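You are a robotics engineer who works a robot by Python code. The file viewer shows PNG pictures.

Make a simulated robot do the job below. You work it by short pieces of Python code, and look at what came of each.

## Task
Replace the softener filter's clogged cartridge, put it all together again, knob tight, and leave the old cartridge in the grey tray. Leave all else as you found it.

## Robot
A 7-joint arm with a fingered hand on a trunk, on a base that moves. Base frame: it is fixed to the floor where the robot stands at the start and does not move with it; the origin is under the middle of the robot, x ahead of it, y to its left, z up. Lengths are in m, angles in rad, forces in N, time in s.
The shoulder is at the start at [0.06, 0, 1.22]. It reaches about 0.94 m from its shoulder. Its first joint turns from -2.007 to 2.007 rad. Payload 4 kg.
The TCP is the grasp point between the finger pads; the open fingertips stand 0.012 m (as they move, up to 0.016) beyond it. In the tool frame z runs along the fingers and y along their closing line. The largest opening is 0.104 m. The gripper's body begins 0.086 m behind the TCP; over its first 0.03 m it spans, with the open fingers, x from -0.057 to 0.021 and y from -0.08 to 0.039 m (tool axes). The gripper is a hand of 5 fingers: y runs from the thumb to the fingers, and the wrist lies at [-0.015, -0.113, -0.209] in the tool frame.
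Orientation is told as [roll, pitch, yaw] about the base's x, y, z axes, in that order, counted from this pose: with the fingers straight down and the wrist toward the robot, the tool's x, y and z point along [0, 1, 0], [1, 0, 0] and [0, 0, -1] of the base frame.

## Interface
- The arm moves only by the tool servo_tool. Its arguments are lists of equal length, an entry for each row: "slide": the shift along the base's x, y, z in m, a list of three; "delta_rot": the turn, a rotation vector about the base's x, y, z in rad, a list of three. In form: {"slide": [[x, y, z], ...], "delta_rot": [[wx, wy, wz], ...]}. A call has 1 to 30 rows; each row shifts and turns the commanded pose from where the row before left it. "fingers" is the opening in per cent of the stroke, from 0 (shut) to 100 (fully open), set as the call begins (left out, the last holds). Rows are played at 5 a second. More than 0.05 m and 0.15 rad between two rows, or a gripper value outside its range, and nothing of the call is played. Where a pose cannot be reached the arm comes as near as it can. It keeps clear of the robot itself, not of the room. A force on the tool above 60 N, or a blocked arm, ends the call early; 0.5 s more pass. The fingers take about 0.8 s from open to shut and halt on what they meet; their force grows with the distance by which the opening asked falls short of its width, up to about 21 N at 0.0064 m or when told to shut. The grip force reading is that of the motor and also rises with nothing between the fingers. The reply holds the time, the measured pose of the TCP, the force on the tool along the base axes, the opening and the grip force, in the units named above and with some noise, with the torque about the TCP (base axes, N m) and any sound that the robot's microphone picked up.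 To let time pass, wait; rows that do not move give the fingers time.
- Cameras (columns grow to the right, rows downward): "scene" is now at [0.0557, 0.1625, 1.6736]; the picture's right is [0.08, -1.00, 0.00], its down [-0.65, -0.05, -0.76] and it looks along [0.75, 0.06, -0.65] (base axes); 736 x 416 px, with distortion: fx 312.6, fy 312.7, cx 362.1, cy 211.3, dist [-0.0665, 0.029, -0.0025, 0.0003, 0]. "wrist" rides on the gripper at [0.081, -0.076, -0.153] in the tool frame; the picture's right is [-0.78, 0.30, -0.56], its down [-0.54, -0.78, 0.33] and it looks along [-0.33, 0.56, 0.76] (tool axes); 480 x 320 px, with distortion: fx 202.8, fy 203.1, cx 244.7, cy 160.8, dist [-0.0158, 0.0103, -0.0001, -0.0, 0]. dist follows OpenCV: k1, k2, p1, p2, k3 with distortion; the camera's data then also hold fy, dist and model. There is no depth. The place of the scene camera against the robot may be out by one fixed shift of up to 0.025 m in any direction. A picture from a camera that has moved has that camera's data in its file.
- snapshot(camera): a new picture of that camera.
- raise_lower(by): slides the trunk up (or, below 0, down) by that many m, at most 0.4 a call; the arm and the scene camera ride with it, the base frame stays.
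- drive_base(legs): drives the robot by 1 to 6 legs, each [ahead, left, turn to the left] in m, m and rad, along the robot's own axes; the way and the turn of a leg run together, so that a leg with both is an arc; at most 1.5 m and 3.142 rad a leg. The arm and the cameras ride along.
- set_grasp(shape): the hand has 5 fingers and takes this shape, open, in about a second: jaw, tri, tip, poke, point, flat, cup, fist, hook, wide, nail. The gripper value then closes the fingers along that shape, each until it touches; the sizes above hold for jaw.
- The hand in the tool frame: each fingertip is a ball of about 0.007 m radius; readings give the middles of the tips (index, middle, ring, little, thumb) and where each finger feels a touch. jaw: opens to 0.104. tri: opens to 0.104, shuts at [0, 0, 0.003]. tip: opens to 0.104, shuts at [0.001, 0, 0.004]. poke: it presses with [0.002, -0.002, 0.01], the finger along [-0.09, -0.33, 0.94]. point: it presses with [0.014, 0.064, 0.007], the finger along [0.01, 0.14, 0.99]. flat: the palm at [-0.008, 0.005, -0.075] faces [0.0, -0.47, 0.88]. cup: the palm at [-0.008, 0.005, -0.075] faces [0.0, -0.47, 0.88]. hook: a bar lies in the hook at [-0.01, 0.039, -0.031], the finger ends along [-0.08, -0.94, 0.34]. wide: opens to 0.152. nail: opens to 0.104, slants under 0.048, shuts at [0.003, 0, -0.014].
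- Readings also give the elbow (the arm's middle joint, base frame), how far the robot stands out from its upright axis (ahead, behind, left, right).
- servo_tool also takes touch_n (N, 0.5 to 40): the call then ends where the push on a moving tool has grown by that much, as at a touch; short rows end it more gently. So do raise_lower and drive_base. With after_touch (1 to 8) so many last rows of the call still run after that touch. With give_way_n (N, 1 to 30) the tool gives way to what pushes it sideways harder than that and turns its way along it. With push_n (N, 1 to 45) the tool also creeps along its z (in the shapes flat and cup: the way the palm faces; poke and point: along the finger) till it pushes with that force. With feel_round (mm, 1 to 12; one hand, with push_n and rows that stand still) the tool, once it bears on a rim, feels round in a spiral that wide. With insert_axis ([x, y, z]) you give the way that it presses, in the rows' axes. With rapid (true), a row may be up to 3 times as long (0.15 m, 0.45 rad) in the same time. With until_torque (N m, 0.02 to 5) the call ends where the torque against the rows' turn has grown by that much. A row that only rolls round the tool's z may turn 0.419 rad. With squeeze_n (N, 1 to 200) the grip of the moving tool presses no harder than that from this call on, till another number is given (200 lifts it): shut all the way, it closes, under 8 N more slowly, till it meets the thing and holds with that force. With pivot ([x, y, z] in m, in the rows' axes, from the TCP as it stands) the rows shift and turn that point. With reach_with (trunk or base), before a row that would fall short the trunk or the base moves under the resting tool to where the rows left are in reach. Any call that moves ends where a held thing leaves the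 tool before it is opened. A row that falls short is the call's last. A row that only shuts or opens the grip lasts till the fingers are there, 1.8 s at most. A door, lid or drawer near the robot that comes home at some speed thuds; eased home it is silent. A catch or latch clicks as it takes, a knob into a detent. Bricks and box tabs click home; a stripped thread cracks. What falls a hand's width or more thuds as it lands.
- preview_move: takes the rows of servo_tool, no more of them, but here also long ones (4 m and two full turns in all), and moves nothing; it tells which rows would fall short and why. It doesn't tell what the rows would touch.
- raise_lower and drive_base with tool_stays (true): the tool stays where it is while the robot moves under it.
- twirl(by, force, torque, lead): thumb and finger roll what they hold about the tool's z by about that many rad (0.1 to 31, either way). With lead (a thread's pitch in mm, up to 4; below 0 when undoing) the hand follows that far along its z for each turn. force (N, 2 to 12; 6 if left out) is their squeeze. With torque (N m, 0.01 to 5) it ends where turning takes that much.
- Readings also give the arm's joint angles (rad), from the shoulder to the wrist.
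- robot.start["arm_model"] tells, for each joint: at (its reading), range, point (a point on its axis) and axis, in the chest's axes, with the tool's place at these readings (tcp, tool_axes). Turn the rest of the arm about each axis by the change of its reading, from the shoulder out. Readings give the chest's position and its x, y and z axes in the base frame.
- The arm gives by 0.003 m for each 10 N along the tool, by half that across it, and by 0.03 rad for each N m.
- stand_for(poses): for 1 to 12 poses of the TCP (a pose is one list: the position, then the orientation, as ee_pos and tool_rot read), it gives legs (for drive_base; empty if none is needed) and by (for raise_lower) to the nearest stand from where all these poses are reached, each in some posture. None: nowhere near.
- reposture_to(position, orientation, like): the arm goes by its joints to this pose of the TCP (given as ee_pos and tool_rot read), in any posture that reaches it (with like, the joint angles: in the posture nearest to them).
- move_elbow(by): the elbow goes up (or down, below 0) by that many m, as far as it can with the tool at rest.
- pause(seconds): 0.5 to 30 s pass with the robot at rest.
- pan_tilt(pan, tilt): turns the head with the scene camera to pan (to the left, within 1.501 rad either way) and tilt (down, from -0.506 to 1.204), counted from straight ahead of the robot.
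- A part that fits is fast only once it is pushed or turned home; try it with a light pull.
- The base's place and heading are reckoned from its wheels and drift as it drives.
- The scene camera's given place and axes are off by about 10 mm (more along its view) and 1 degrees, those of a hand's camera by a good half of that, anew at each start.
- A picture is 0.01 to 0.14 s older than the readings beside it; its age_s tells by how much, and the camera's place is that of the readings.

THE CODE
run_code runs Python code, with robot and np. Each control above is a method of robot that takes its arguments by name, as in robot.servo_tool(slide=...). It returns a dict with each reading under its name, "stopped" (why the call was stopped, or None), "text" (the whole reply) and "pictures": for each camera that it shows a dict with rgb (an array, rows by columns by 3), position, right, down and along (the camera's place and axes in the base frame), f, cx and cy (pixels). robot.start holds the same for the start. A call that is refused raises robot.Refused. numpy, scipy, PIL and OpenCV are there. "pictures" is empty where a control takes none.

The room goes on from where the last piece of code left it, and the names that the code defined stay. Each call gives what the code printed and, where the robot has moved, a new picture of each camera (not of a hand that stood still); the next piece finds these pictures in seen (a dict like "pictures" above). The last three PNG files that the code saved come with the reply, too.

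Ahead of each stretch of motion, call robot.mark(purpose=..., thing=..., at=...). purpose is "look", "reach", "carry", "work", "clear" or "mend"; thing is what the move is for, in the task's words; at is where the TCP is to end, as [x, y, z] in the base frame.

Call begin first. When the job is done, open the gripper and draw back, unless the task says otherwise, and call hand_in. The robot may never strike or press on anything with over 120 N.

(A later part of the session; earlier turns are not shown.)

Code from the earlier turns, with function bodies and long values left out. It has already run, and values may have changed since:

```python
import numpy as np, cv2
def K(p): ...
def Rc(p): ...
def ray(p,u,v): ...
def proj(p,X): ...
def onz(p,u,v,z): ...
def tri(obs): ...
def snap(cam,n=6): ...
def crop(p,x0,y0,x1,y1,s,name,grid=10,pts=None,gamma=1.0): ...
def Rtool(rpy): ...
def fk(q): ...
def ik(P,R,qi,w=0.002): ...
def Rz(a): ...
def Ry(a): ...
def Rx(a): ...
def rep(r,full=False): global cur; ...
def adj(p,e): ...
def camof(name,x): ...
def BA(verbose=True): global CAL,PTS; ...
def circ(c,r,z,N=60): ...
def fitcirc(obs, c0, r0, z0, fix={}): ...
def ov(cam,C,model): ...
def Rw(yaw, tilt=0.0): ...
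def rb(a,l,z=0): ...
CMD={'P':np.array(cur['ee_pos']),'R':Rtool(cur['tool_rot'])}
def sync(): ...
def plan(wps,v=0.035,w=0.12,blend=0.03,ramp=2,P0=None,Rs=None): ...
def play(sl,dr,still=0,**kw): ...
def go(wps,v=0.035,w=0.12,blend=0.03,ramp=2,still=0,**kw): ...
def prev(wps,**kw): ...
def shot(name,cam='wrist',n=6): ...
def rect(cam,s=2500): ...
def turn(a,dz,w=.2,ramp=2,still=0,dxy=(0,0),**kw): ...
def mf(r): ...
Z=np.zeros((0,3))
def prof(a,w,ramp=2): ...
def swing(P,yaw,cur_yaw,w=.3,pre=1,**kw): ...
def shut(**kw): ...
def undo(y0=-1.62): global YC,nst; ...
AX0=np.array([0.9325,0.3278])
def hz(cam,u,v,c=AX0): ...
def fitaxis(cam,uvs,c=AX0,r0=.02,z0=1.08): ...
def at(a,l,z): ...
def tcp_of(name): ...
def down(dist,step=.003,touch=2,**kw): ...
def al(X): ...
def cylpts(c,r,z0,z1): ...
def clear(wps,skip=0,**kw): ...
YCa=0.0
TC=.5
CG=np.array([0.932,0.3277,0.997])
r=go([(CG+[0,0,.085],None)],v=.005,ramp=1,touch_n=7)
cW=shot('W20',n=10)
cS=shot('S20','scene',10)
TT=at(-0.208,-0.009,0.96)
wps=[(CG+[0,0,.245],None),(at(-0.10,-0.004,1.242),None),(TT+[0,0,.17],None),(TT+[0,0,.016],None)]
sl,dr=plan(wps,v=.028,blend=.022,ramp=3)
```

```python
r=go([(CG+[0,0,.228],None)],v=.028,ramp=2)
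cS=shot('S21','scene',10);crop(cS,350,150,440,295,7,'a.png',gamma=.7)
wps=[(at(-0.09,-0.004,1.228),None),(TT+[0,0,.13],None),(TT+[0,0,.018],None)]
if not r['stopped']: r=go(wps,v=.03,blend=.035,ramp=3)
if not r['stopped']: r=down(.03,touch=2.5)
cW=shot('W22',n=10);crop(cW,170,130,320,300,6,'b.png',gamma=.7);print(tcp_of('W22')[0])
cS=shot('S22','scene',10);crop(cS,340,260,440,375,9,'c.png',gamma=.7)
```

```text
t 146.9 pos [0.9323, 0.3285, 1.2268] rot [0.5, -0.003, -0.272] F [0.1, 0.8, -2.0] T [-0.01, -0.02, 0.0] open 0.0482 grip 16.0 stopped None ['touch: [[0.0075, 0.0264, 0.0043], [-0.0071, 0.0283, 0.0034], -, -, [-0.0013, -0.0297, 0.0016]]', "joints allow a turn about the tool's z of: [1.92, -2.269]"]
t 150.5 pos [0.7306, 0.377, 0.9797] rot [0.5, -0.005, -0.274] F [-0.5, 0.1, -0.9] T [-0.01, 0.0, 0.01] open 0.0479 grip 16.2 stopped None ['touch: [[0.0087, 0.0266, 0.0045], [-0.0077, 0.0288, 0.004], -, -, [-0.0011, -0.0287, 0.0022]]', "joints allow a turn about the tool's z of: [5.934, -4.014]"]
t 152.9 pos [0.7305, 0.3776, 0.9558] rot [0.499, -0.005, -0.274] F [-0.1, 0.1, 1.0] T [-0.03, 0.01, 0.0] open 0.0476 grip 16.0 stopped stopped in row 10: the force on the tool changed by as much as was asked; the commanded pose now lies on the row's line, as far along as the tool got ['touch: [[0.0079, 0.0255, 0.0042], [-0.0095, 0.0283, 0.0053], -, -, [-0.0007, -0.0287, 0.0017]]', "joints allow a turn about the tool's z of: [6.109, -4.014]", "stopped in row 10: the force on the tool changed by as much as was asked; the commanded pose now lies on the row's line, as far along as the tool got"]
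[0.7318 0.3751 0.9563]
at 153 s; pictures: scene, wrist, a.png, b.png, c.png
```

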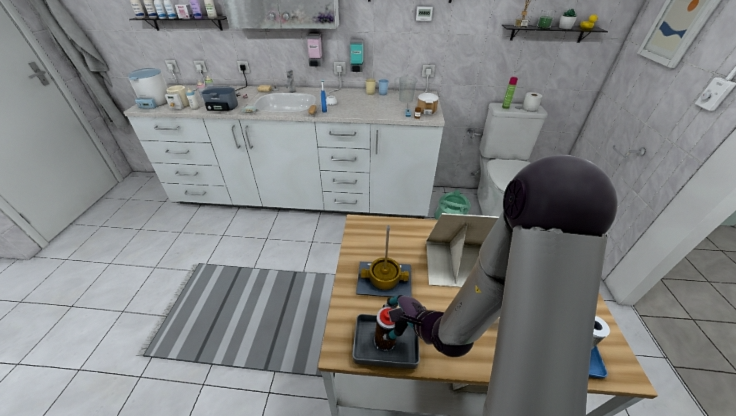

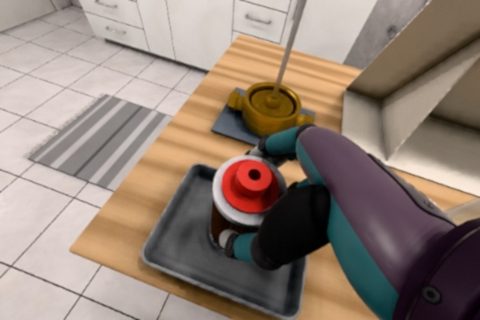

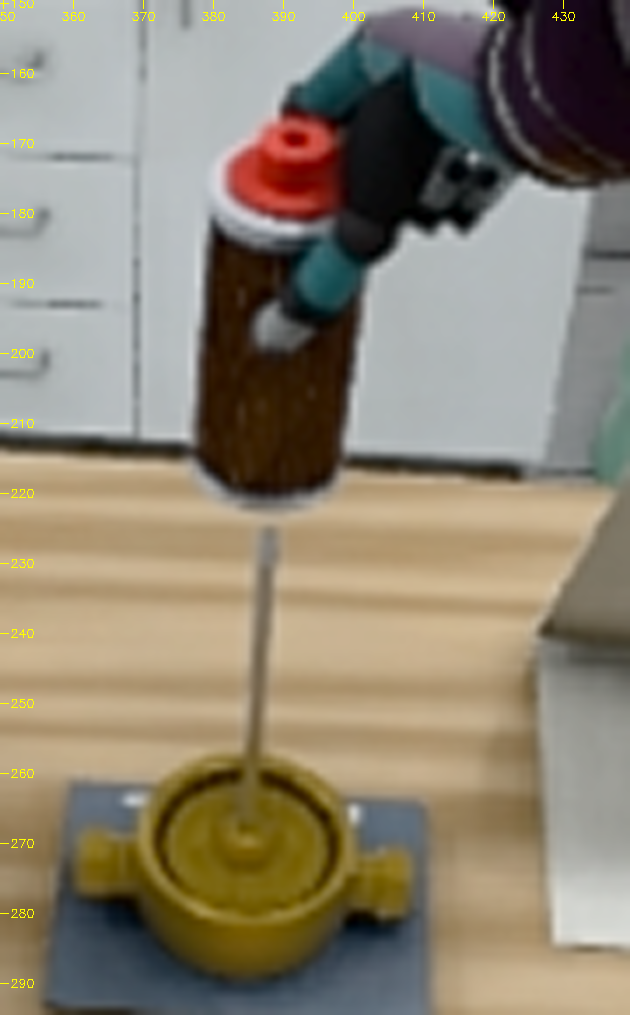

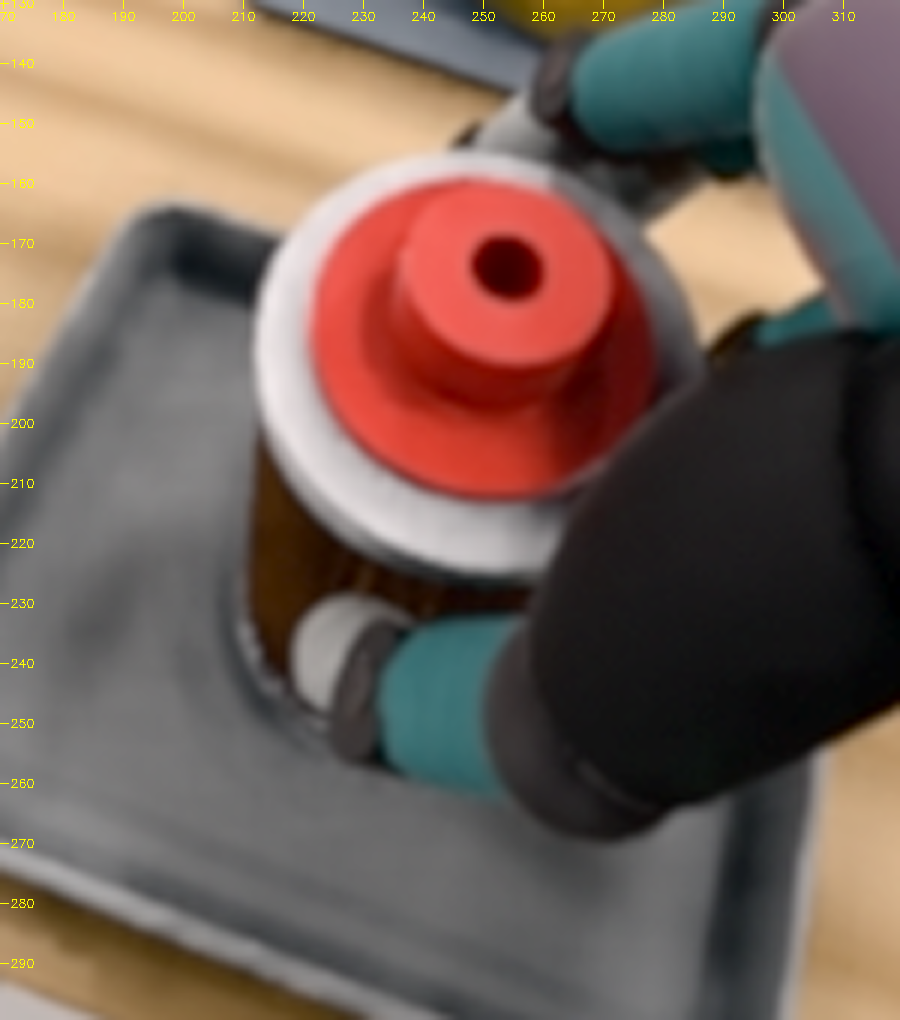

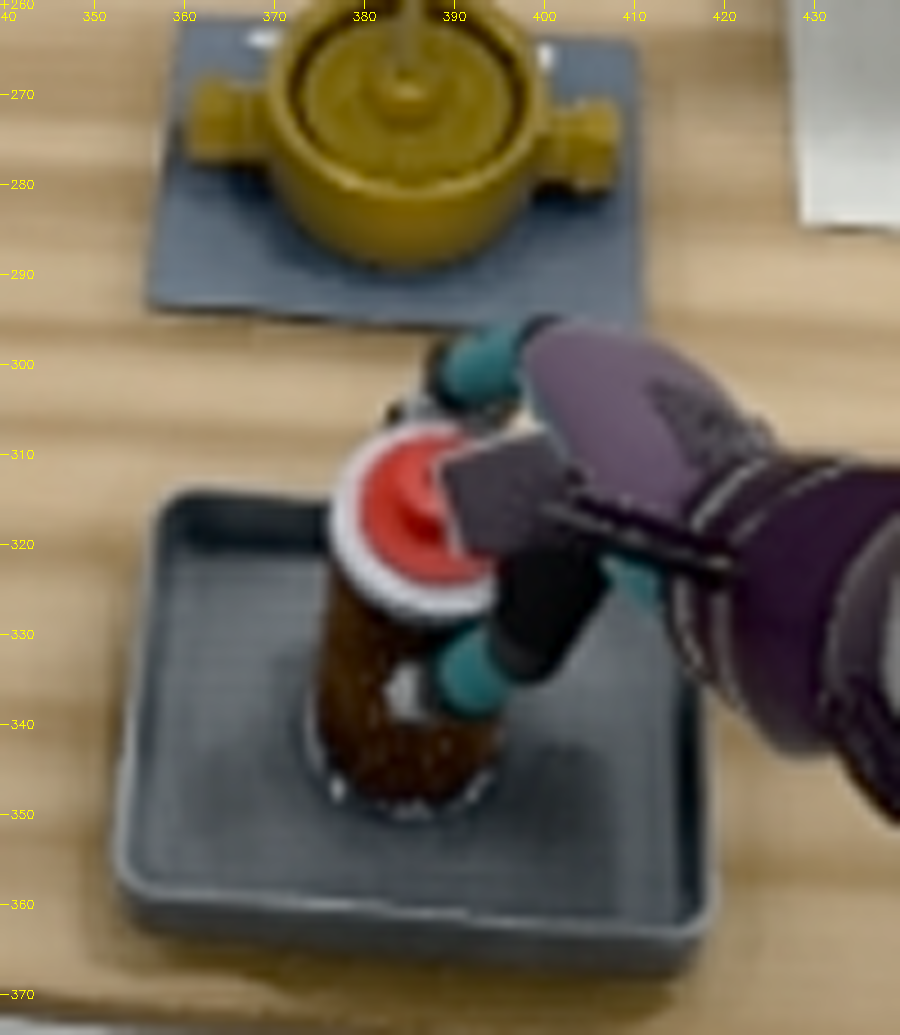

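```python
TT=CMD['P'].copy()
NG=np.r_[PTS['cart'][:2],0.958]
wps=[(TT+rb(0,-.012,.075),None),(at(-0.215,-0.16,1.085),None),(at(-0.21,-0.44,1.085),None),(NG+[0,0,.07],None)]
clear(wps,v=.04);prev(wps+[(NG,None)],v=.04)
robot.mark(purpose='clear',thing='old cartridge',at=wps[0][0].round(3).tolist())
r=play(Z,Z,still=1,fingers=82)
robot.mark(purpose='reach',thing='new cartridge',at=NG.round(3).tolist())
r=go(wps,v=.04)
cW=shot('W23',n=10);crop(cW,170,150,300,290,7,'a.png',gamma=.7);print(tcp_of('W23')[0],CMD['P'])
cS=shot('S23','scene',10);crop(cS,340,215,440,375,6,'b.png',gamma=.7)
```

```text
stand [17.8 17.  16.4 16.5 16.6 16.7 16.7 16.6 16.4 16.2 16.1 15.9 15.7 15.4 14.9 14.6 14.4]
bowl [16.4 16.9 17.3 15.4 12.9 10.6  8.   5.7  4.9  3.1  3.1  4.8  6.8  9.2 10.4 11.7 12.5]
19 every row is in reach
fingertips at the last pose, as now bent (base frame): [[0.63, -0.103, 0.959], [0.626, -0.12, 0.95], [0.578, -0.155, 1.004], [0.573, -0.166, 1.002], [0.566, -0.094, 0.955]]
t 154.6 pos [0.7304, 0.3775, 0.9559] rot [0.499, -0.005, -0.274] F [0.0, -0.3, -0.2] T [-0.01, -0.02, 0.02] open 0.0874 grip 0.1 stopped None ['mean force: [0.19, 0.26, 0.36]', "joints allow a turn about the tool's z of: [6.109, -4.014]"]
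t 159.2 pos [0.5976, -0.1042, 1.0287] rot [0.5, -0.005, -0.274] F [-0.2, 0.0, 0.4] T [0.0, -0.02, 0.01] open 0.0874 grip 0.1 stopped None ["joints allow a turn about the tool's z of: [2.967, -1.222]"]
[ 0.5992 -0.1051  1.0279] [ 0.5977 -0.1038  1.028 ]
at 159 s; pictures: scene, wrist, a.png, b.png
```

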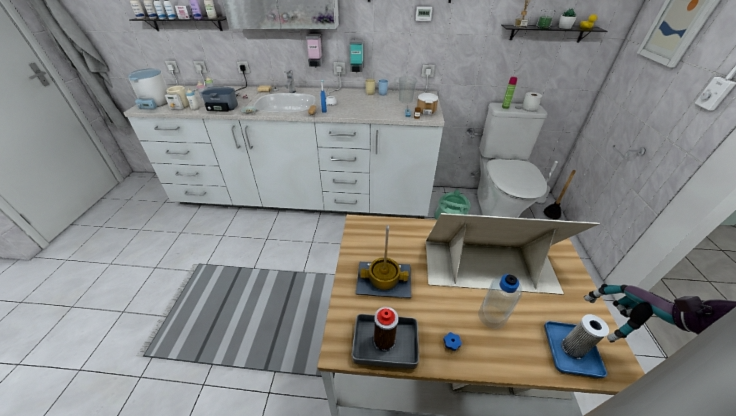

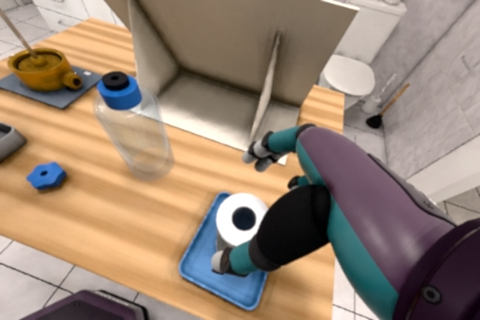

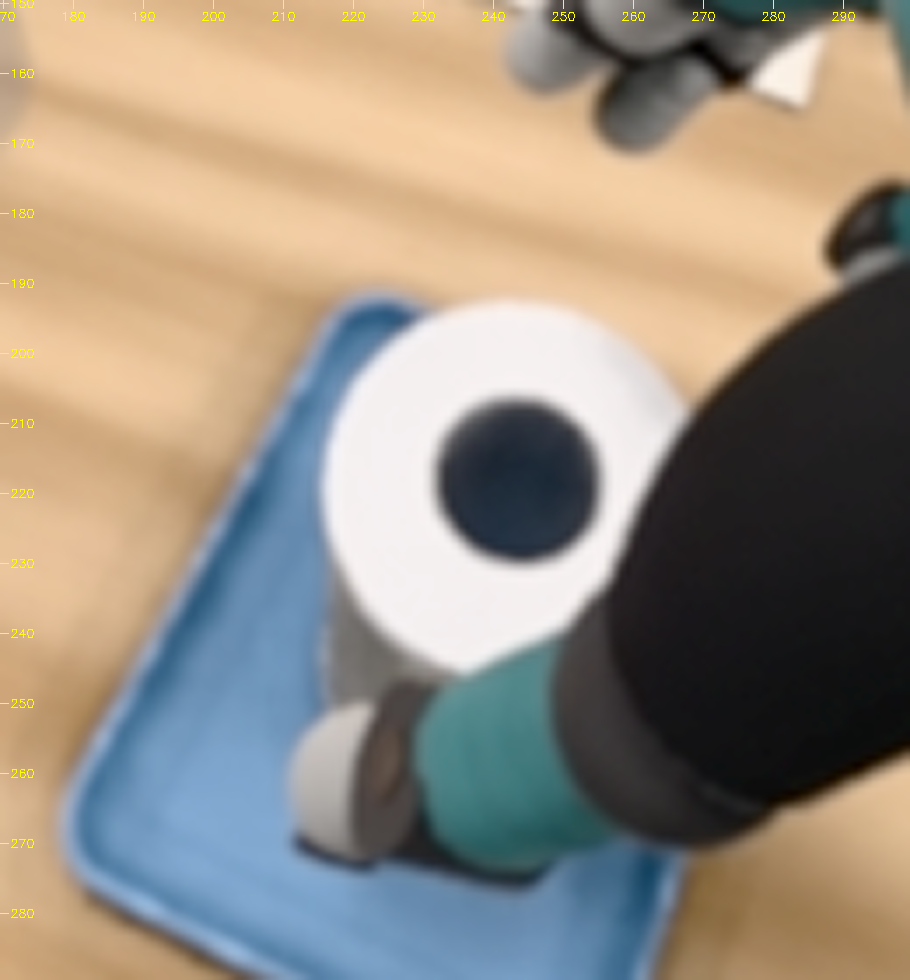

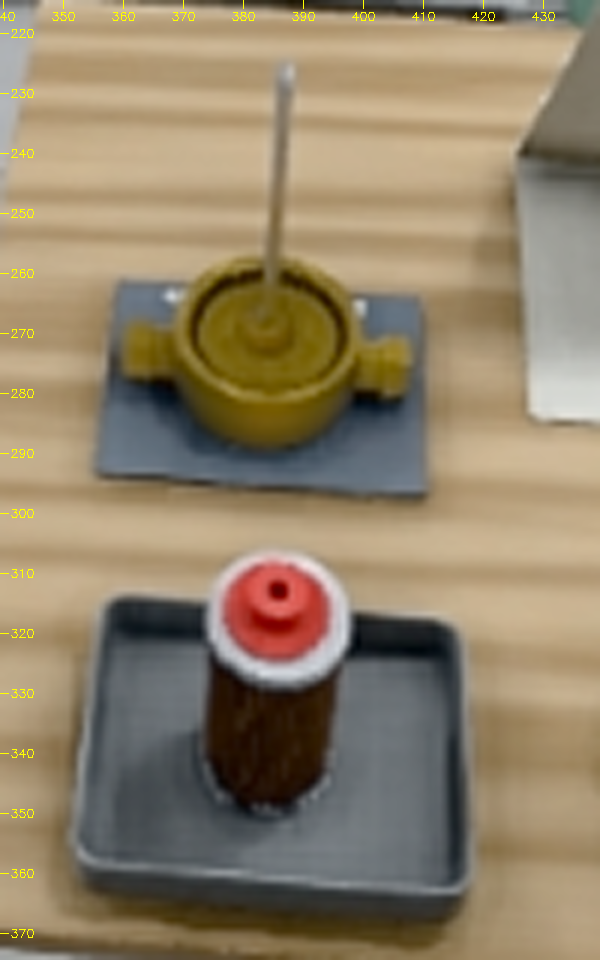

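```python
cW=camof('W23',CAL);cS=camof('S23',CAL)
hole=[(231.7,218),(234,210.5),(239,207),(244,206.3),(251,209),(255.4,218),(253,226),(244.5,230),(236,226.5)]
rim=[(215.5,219),(218,207),(225,198),(233,194),(243,192.3),(254,195),(262,202),(218,231),(224,240),(232,245)]
for z in(.984,.988): print(fitcirc([(cW,np.array(hole))],NG[:2],.012,z,fix={3:z}),fitcirc([(cW,np.array(rim))],NG[:2],.03,z,fix={3:z}))
print(tri([(cW,243.6,218.2),(camof('S1',CAL),594.6,325.3)]))
crop(cW,0,30,110,120,9,'a.png',gamma=.7)
crop(camof('W22',CAL),220,60,325,150,10,'b.png',gamma=.7)
crop(cW,90,60,180,190,7,'c.png',gamma=.7)
```

```text
(array([ 0.5985, -0.1089,  0.0129,  0.984 ]), np.float64(0.1322215707918769)) (array([ 0.5982, -0.1082,  0.0298,  0.984 ]), np.float64(0.30462205666822445))
(array([ 0.5972, -0.1085,  0.0127,  0.988 ]), np.float64(0.13224432069001887)) (array([ 0.5969, -0.1076,  0.0291,  0.988 ]), np.float64(0.3054497419529404))
(array([ 0.5994, -0.109 ,  0.9819]), [array([ 0. , -0.6]), array([0.1, 0.3])])
at 159 s; pictures: a.png, b.png, c.png
```

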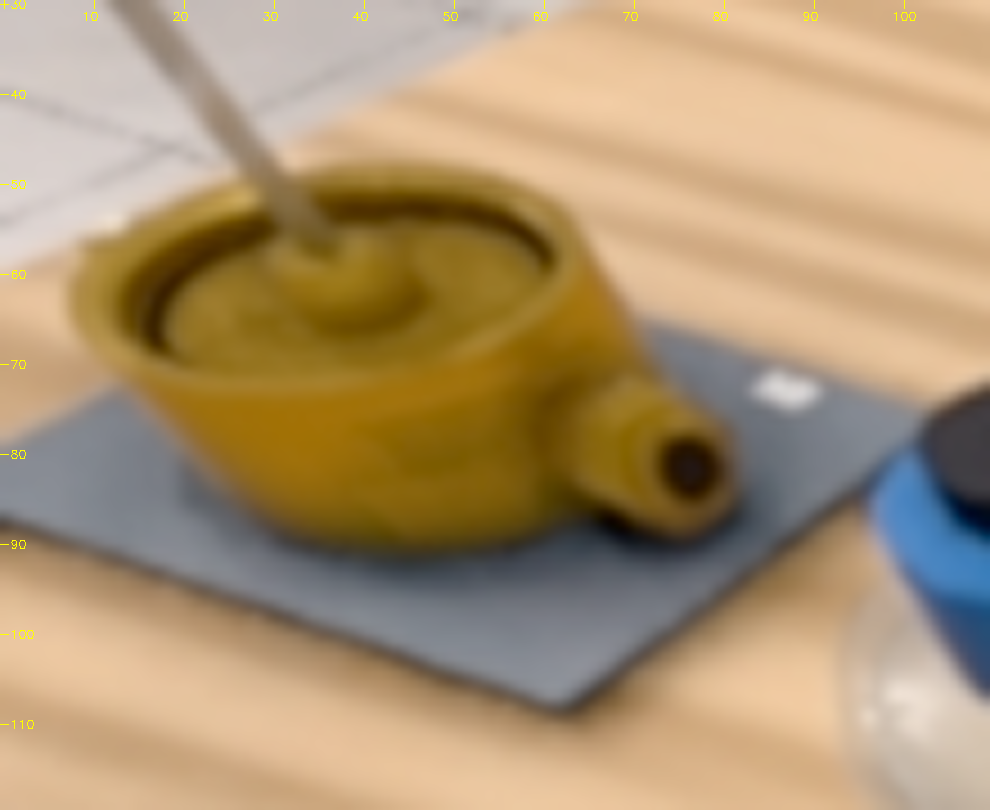

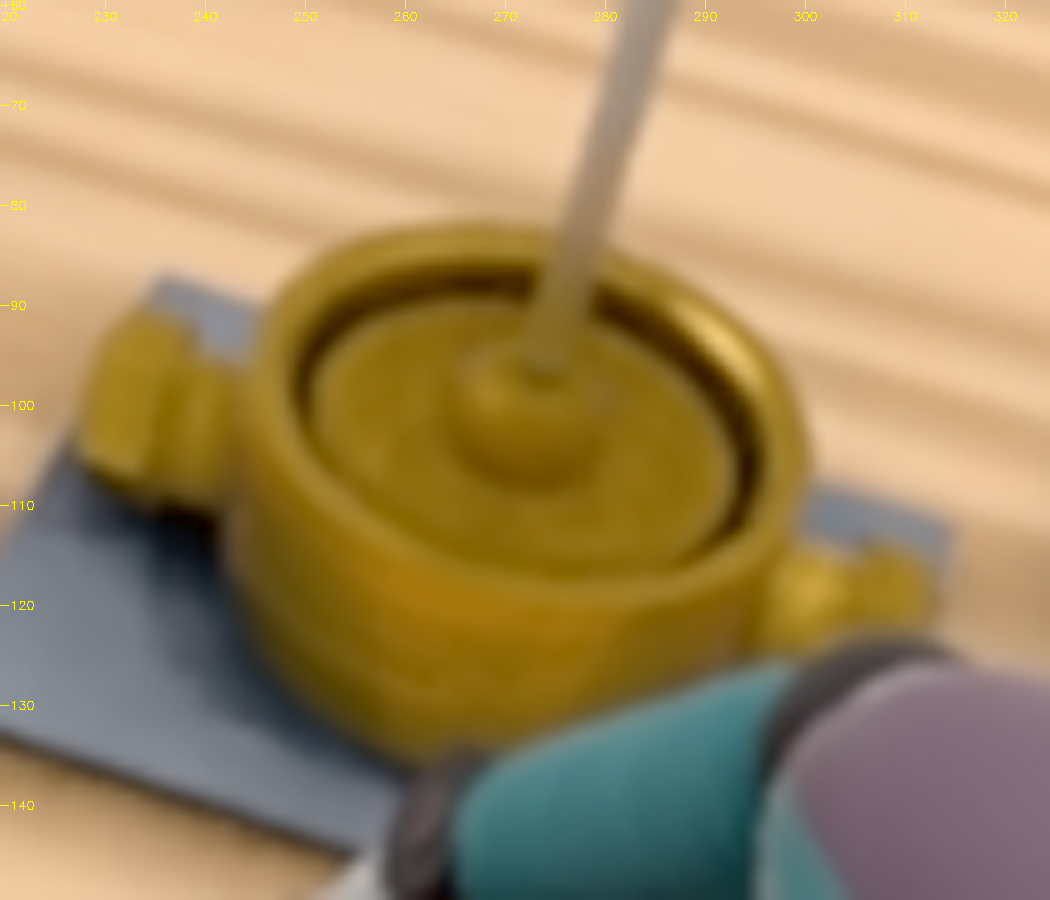

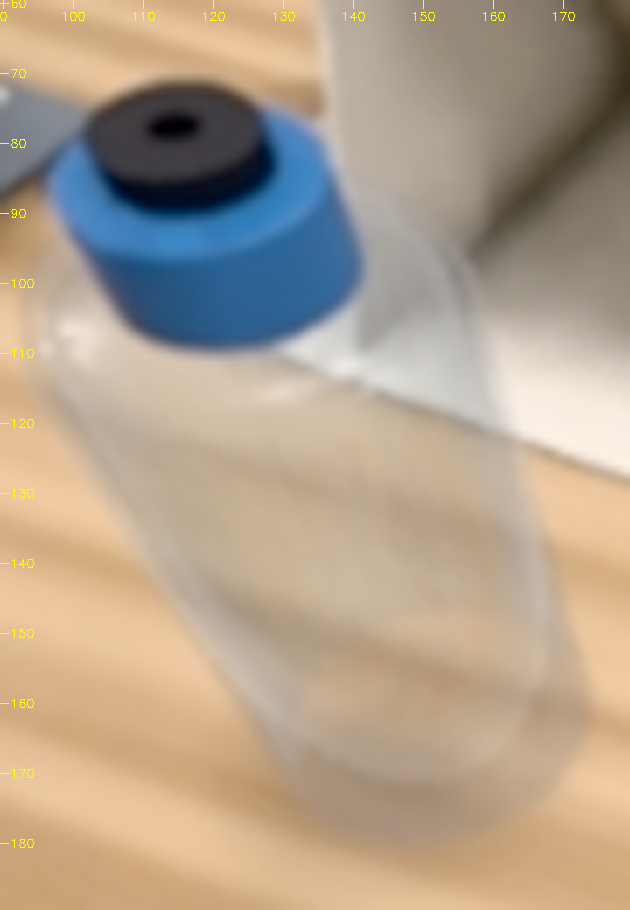

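```python
NG=np.array([0.5975,-0.1083,0.956])
r=go([(NG+[0,0,.04],None),(NG,None)],v=.022,ramp=2)
if not r['stopped']: r=shut(squeeze_n=16)
cW=shot('W24',n=10);crop(cW,190,130,320,280,7,'a.png',gamma=.9);print(tcp_of('W24')[0],r['fingertips'])
wps=[(NG+[0,0,.09],None),(at(-0.20,-0.45,1.17),None),(at(-0.14,-0.22,1.235),None),(at(-0.03,-0.03,1.235),None),(np.r_[CG[:2],1.218],None)]
clear(wps,v=.04,ramp=3);prev(wps,v=.04,ramp=3)
```

```text
t 160.9 pos [0.5953, -0.1077, 0.9566] rot [0.503, -0.005, -0.273] F [0.5, -0.1, 0.4] T [0.01, 0.01, 0.03] open 0.0874 grip 0.1 stopped None ["joints allow a turn about the tool's z of: [2.967, -1.222]"]
t 162.9 pos [0.5955, -0.1078, 0.9566] rot [0.5, -0.004, -0.274] F [0.6, 0.3, 0.3] T [-0.01, 0.0, -0.01] open 0.0562 grip 0.2 stopped None ['mean force: [0.0, 0.08, 0.05]', "joints allow a turn about the tool's z of: [2.967, -1.222]"]
[ 0.5986 -0.1094  0.9573] [[0.0087, 0.0312, 0.0041], [-0.0096, 0.0329, 0.0031], [-0.025, -0.0073, -0.0561], [-0.0365, -0.0075, -0.0619], [0.0003, -0.0388, 0.0035]]
stand [14.4 14.4 14.3 14.3 14.4 14.5 14.7 14.7 14.1 13.7 13.4 13.2 13.2 12.8 11.7 10.7 10.2 11.1 11.9 12.2 12.3 12.3]
bowl [12.8 12.8 12.7 13.  13.3 13.7 14.8 15.1 14.3 14.1 14.9 16.  17.6 19.4 20.6 21.8 23.4 25.3 27.4 28.7 29.4 29.7]
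22 every row is in reach
fingertips at the last pose, as now bent (base frame): [[0.964, 0.329, 1.219], [0.962, 0.313, 1.211], [0.912, 0.283, 1.255], [0.907, 0.271, 1.255], [0.895, 0.34, 1.215]]
at 163 s; pictures: scene, wrist, a.png
```

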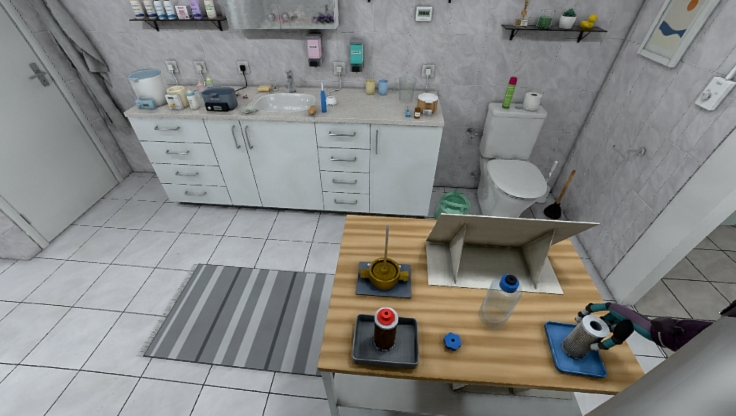

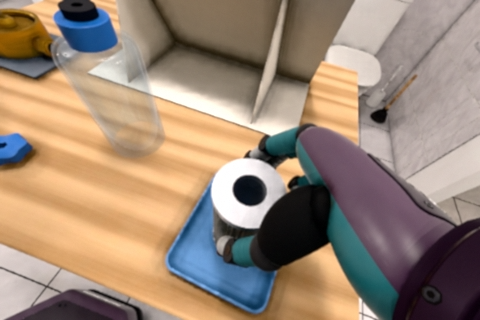

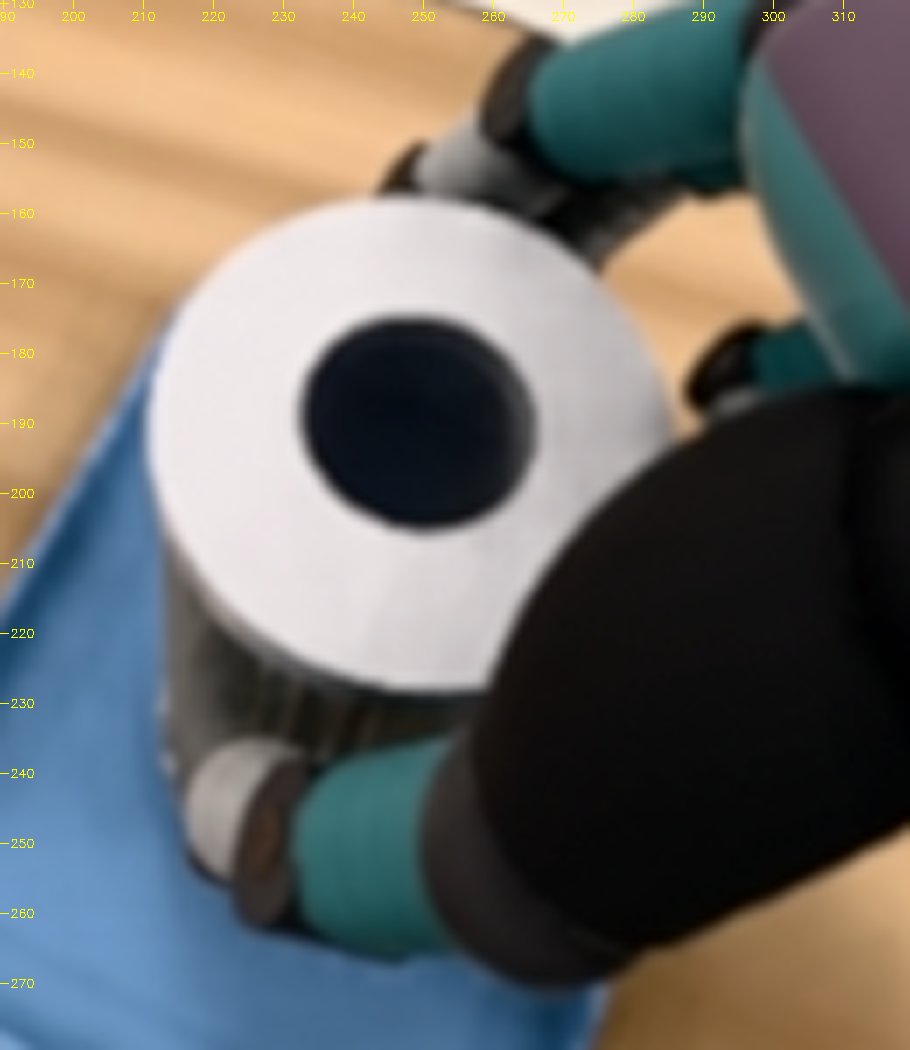

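```python
r=play(Z,Z,still=3,fingers=0,squeeze_n=16);print(r['fingertips'])
cW=shot('W24',n=10);crop(cW,190,130,320,280,7,'a.png',gamma=.9);print(tcp_of('W24')[0])
```

```text
t 164.1 pos [0.5956, -0.1078, 0.9565] rot [0.5, -0.004, -0.274] F [0.4, -0.5, 0.0] T [0.01, 0.04, -0.03] open 0.049 grip 15.8 stopped None ['mean force: [-0.07, -0.25, -0.13]', 'touch: [[0.0082, 0.0236, 0.0037], [-0.0085, 0.0261, 0.0027], -, -, [-0.0026, -0.0315, 0.0022]]', "joints allow a turn about the tool's z of: [2.967, -1.222]"]
[[0.0093, 0.028, 0.0033], [-0.0077, 0.0306, 0.0033], [-0.0257, -0.0067, -0.0633], [-0.0355, -0.007, -0.0686], [0.0002, -0.0361, 0.0034]]
[ 0.5986 -0.1095  0.9572]
at 164 s; pictures: scene, wrist, a.png
```

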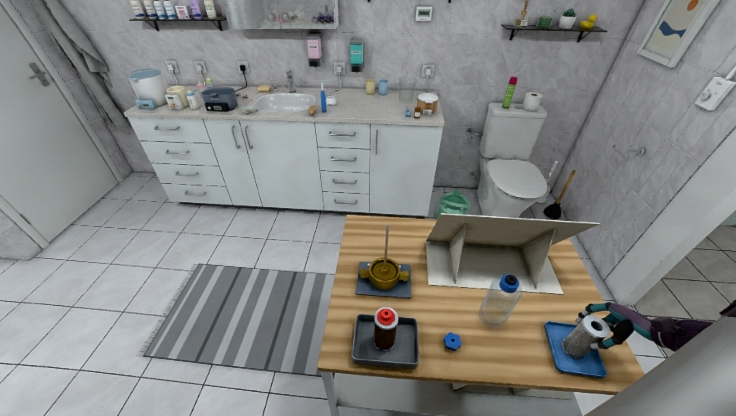

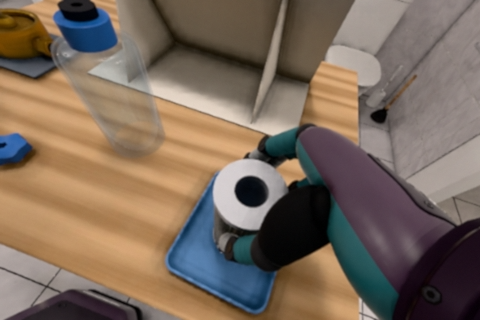

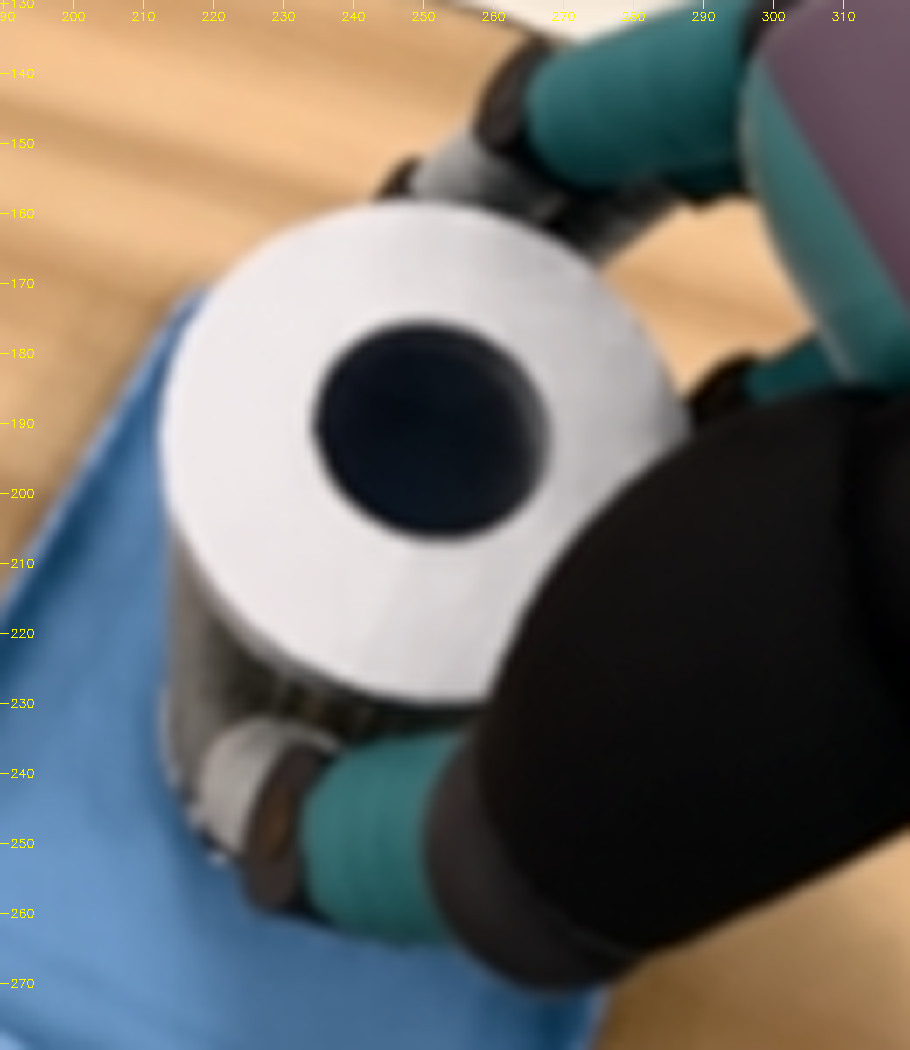

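```python
robot.mark(purpose='carry',thing='new cartridge',at=CG.round(3).tolist())
off=rb(0.0028,0.001)
wps=[(NG+[0,0,.09],None),(at(-0.20,-0.45,1.17),None),(at(-0.14,-0.22,1.235),None),(at(-0.03,-0.03,1.235),None),(np.r_[CG[:2],1.215]+off,None)]
r=go(wps,v=.04,ramp=3)
cW=shot('W25',n=12);crop(cW,190,130,320,280,7,'a.png',gamma=.9);print(tcp_of('W25')[0],CMD['P'])
cS=shot('S25','scene',12);crop(cS,362,160,422,250,11,'b.png',gamma=.8,grid=5)
```

```text
t 169.7 pos [0.9352, 0.3274, 1.2148] rot [0.499, -0.004, -0.274] F [-0.1, 0.5, -0.1] T [0.0, 0.0, -0.01] open 0.0481 grip 15.5 stopped None ['touch: [[0.0066, 0.024, 0.003], [-0.0089, 0.0262, 0.0034], -, -, [-0.0013, -0.0311, 0.0016]]', "joints allow a turn about the tool's z of: [1.92, -2.269]"]
[0.9371 0.3256 1.2154] [0.935  0.3279 1.215 ]
at 170 s; pictures: scene, wrist, a.png, b.png
```

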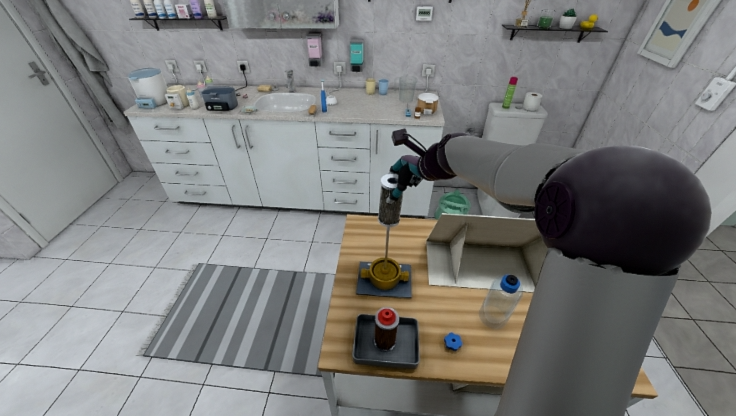

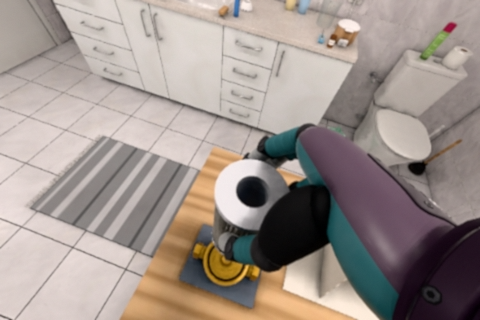

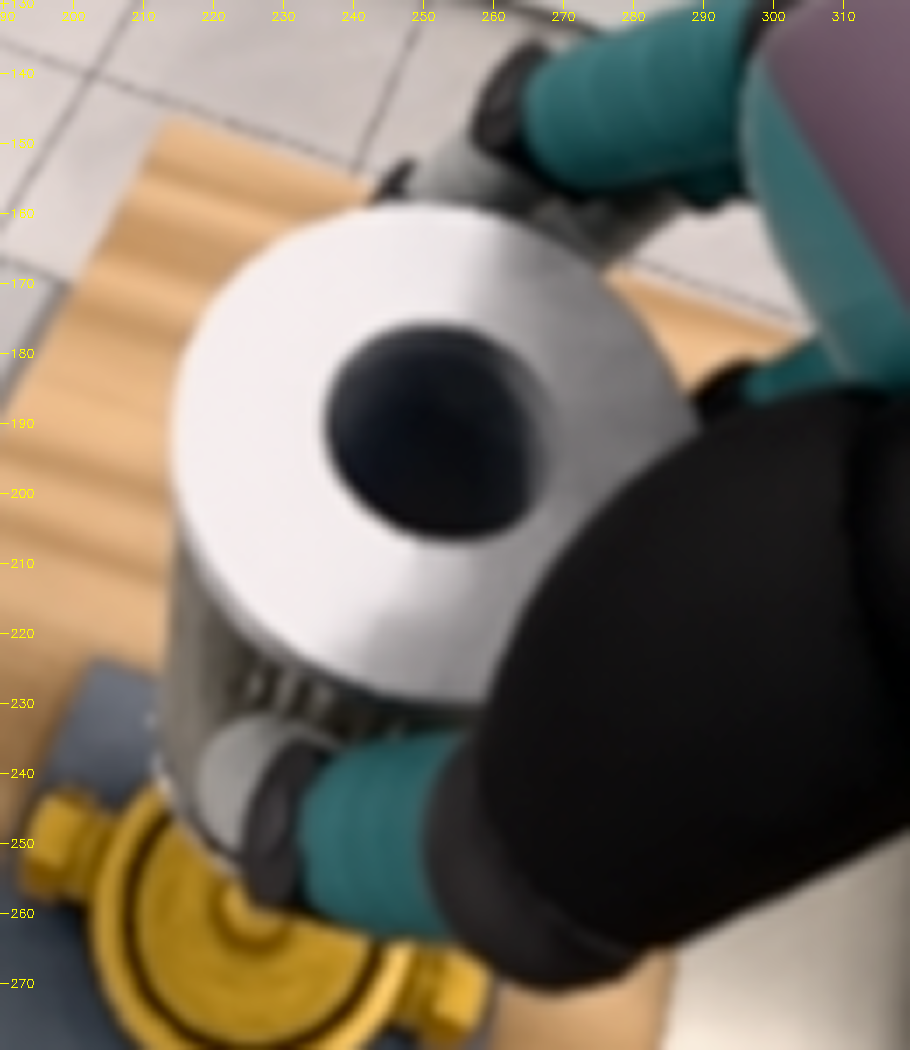

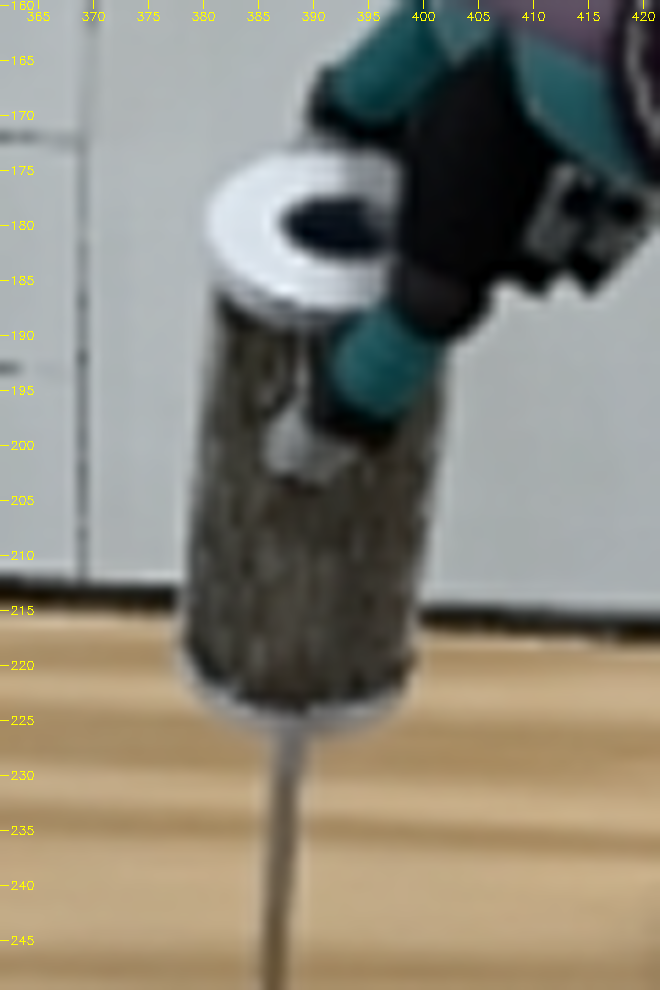

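```python
cW=camof('W25',CAL);cS=camof('S25',CAL)
rim=[(213.8,192),(216,178),(224,167),(235,160.7),(248,158.3),(260,160),(270,164.3),(281,175),(216,204),(222,214),(232,223),(243,228),(254,230)]
rimS=[(380.2,180),(382,176),(386,173.8),(391,173),(382.5,184),(387,186.7),(392,187.3)]
x,e=fitcirc([(cW,np.array(rim)),(cS,np.array(rimS))],AX0,.03,1.244);print('top',x,e,al([x[0],x[1],0]))
botS=[(377.5,219),(379,222.5),(383,225.3),(388,226.3),(393,225.7),(397,223.5),(399.3,219.5)]
botW=[(211.2,233),(211.8,239),(215,246),(221,252.5)]
for z in (x[3]-.123,):
    y,e=fitcirc([(cW,np.array(botW)),(cS,np.array(botS))],AX0,.0295,z,fix={3:z,2:.0297});print('bot',y,e,al([y[0],y[1],0]))
    y,e=fitcirc([(cS,np.array(botS))],AX0,.0295,z,fix={3:z});print('botS',y,e,al([y[0],y[1],0]))
    y,e=fitcirc([(cW,np.array(botW)),(cS,np.array(botS))],AX0,.0295,z,fix={2:.0297});print('bot free',y,e,al([y[0],y[1],0]))
print('rod',al(hz(cS,387.5,228)),al(hz(cS,386.3,248)))
```

```text
top [0.9327 0.3239 0.0292 1.2466] 0.31469932307057663 [ 0.0013 -0.0036  0.    ]
bot [0.9343 0.3271 0.0297 1.1236] 0.21639039198973092 [ 0.0019 -0.0002  0.    ]
botS [0.9322 0.328  0.0284 1.1236] 0.07839404130152991 [-0.0003  0.0001  0.    ]
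bot free [0.9345 0.3271 0.0297 1.1228] 0.2006811100062007 [ 0.0021 -0.0001  0.    ]
rod [0.     0.0005 1.0894] [0.     0.0003 1.0094]
at 170 s; pictures: none, as the robot has not moved
```

```python
P=CMD['P']+rb(-0.001,0.0023);P[2]=1.17
P2=P.copy();P2[2]=1.018
r=go([(P,Rw(YCa,TC-.025)),(P2,None)],v=.022,ramp=3)
if not r['stopped']: r=down(.03,step=.003,touch=5)
cW=shot('W26',n=12);crop(cW,190,110,320,280,6,'a.png',gamma=.9);print(tcp_of('W26')[0],CMD['P'])
cS=shot('S26','scene',12);crop(cS,350,205,440,305,9,'b.png',gamma=.7)
```

```text
t 172.5 pos [0.9352, 0.3293, 1.0177] rot [0.48, -0.002, -0.273] F [0.3, 0.2, -0.2] T [-0.01, 0.0, 0.02] open 0.0478 grip 15.9 stopped None ['touch: [[0.0065, 0.0244, 0.0029], [-0.0082, 0.026, 0.003], -, -, [-0.001, -0.0317, 0.0021]]', "joints allow a turn about the tool's z of: [2.618, -2.618]"]
t 174.9 pos [0.9341, 0.3294, 0.998] rot [0.48, -0.004, -0.273] F [-0.3, 1.1, 1.1] T [-0.03, -0.02, 0.0] open 0.048 grip 15.5 stopped stopped in row 10: the force on the tool changed by as much as was asked; the commanded pose now lies on the row's line, as far along as the tool got ['touch: [[0.0073, 0.0242, 0.0029], [-0.009, 0.0257, 0.0033], -, -, [-0.0014, -0.031, 0.0021]]', "joints allow a turn about the tool's z of: [2.618, -2.618]", "stopped in row 10: the force on the tool changed by as much as was asked; the commanded pose now lies on the row's line, as far along as the tool got"]
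[0.9374 0.3275 0.998 ] [0.9347 0.3304 0.998 ]
at 175 s; pictures: scene, wrist, a.png, b.png
```

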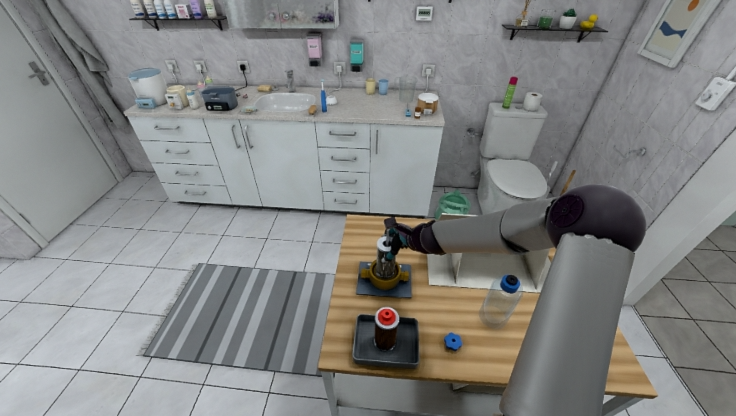

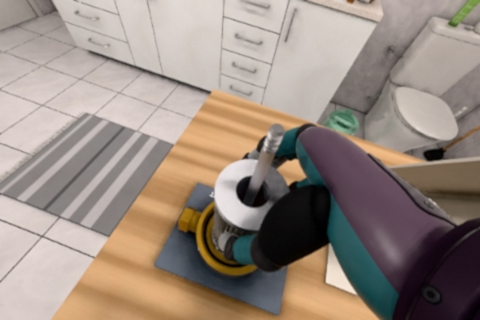

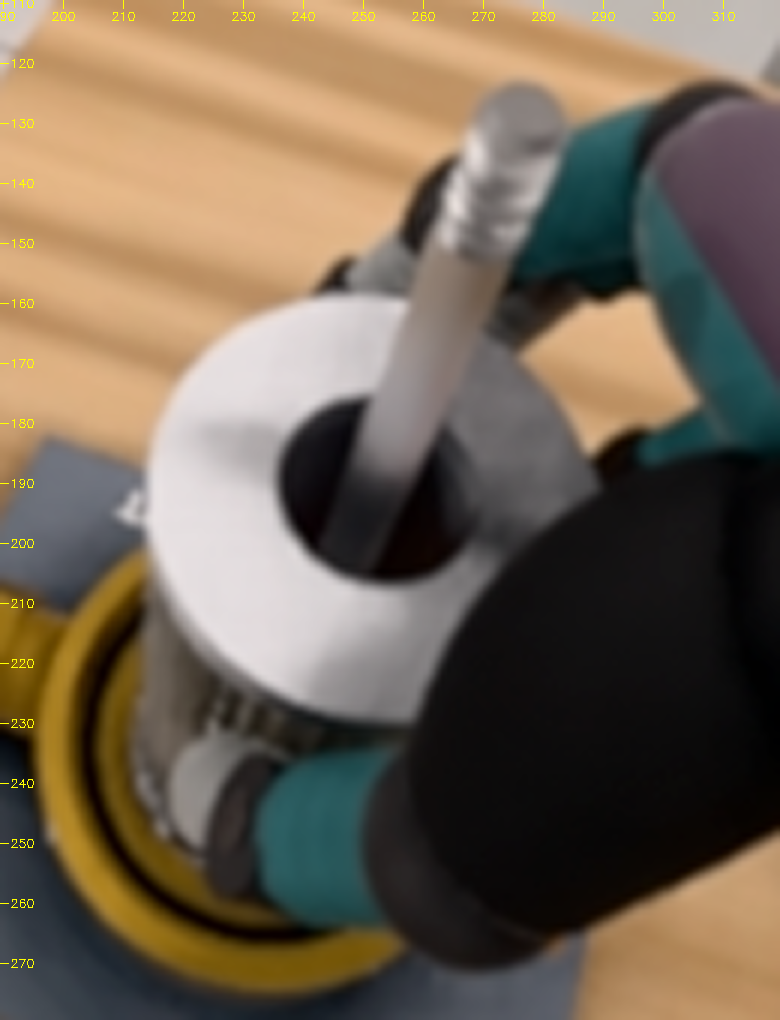

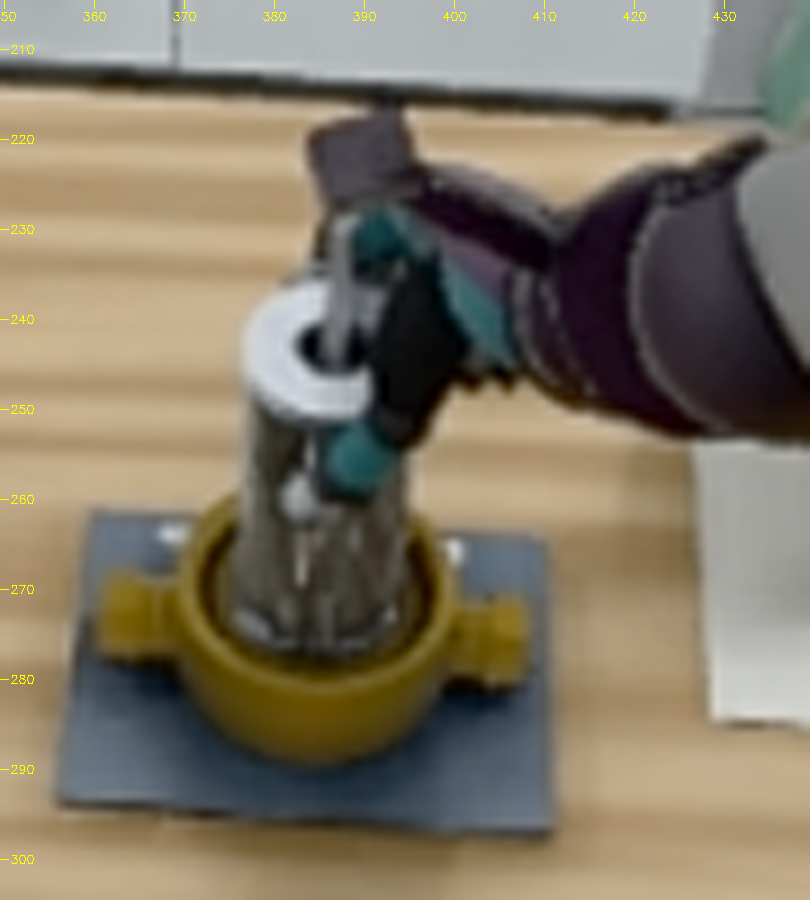

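```python
c19=camof('W19',CAL);c22=camof('W22',CAL);c23=camof('S23',CAL);c18=camof('W18',CAL)
AXW=np.array([0.9328,0.3276])
hub19=[(235.7,173),(238,181),(244,186),(252,188.2),(260,187.3),(267,182.5),(269.8,175),(267.5,167)]
hub18=[(227,219),(229.5,224.5),(235,227.7),(241,228),(247,225),(250.5,218),(249,212)]
print('hub top',fitcirc([(c19,np.array(hub19)),(c18,np.array(hub18))],AXW,.012,1.045))
print('hub top axis',fitaxis(c19,hub19,c=AXW,r0=.012,z0=1.045))
print('hub foot',fitaxis(c19,[(238,189.5),(244,193.7),(251,195.3),(258,194.5)],c=AXW,r0=.012,z0=1.035))
disc19=[(221,183),(223,173),(230,164),(240,159),(248,158),(270,167),(277,180),(278,190),(223,193),(230,202),(240,208.5),(252,211),(262,210)]
print('disc',fitaxis(c19,disc19,c=AXW,r0=.022,z0=1.03))
print('disc2',fitcirc([(c19,np.array(disc19)),(c18,np.array([(218.5,221),(221,211),(228,204),(236,202),(251,208),(256.7,220),(254,233),(247,240),(238,241.7),(228,239),(221,231)]))],AXW,.022,1.03))
print('hole in tray',tri([(c22,253.8,174),(c23,385.7,312.7)]), onz(c23,385.7,312.7,1.003))
print(tri([(camof('W20',CAL),252.2,174),(camof('S20',CAL),389,215.3)]),tcp_of('W20')[0])
```

```text
hub top (array([0.9299, 0.3285, 0.0116, 1.0536]), np.float64(0.3433850310193709))
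hub top axis (array([0.0119, 1.0484]), np.float64(0.22))
hub foot (array([0.0126, 1.0391]), np.float64(0.05))
disc (array([0.0217, 1.0341]), np.float64(0.42))
disc2 (array([0.9309, 0.3278, 0.0212, 1.0374]), np.float64(0.41806617693851733))
hole in tray (array([0.8262, 0.3493, 0.8443]), [array([-0.4,  0.4]), array([ 0.1, -0.3])]) [0.7362 0.3807 1.003 ]
(array([0.931 , 0.3263, 1.1359]), [array([-0.6, -0.3]), array([0.2, 0. ])]) [0.9341 0.3243 1.0823]
at 175 s; pictures: none, as the robot has not moved
```

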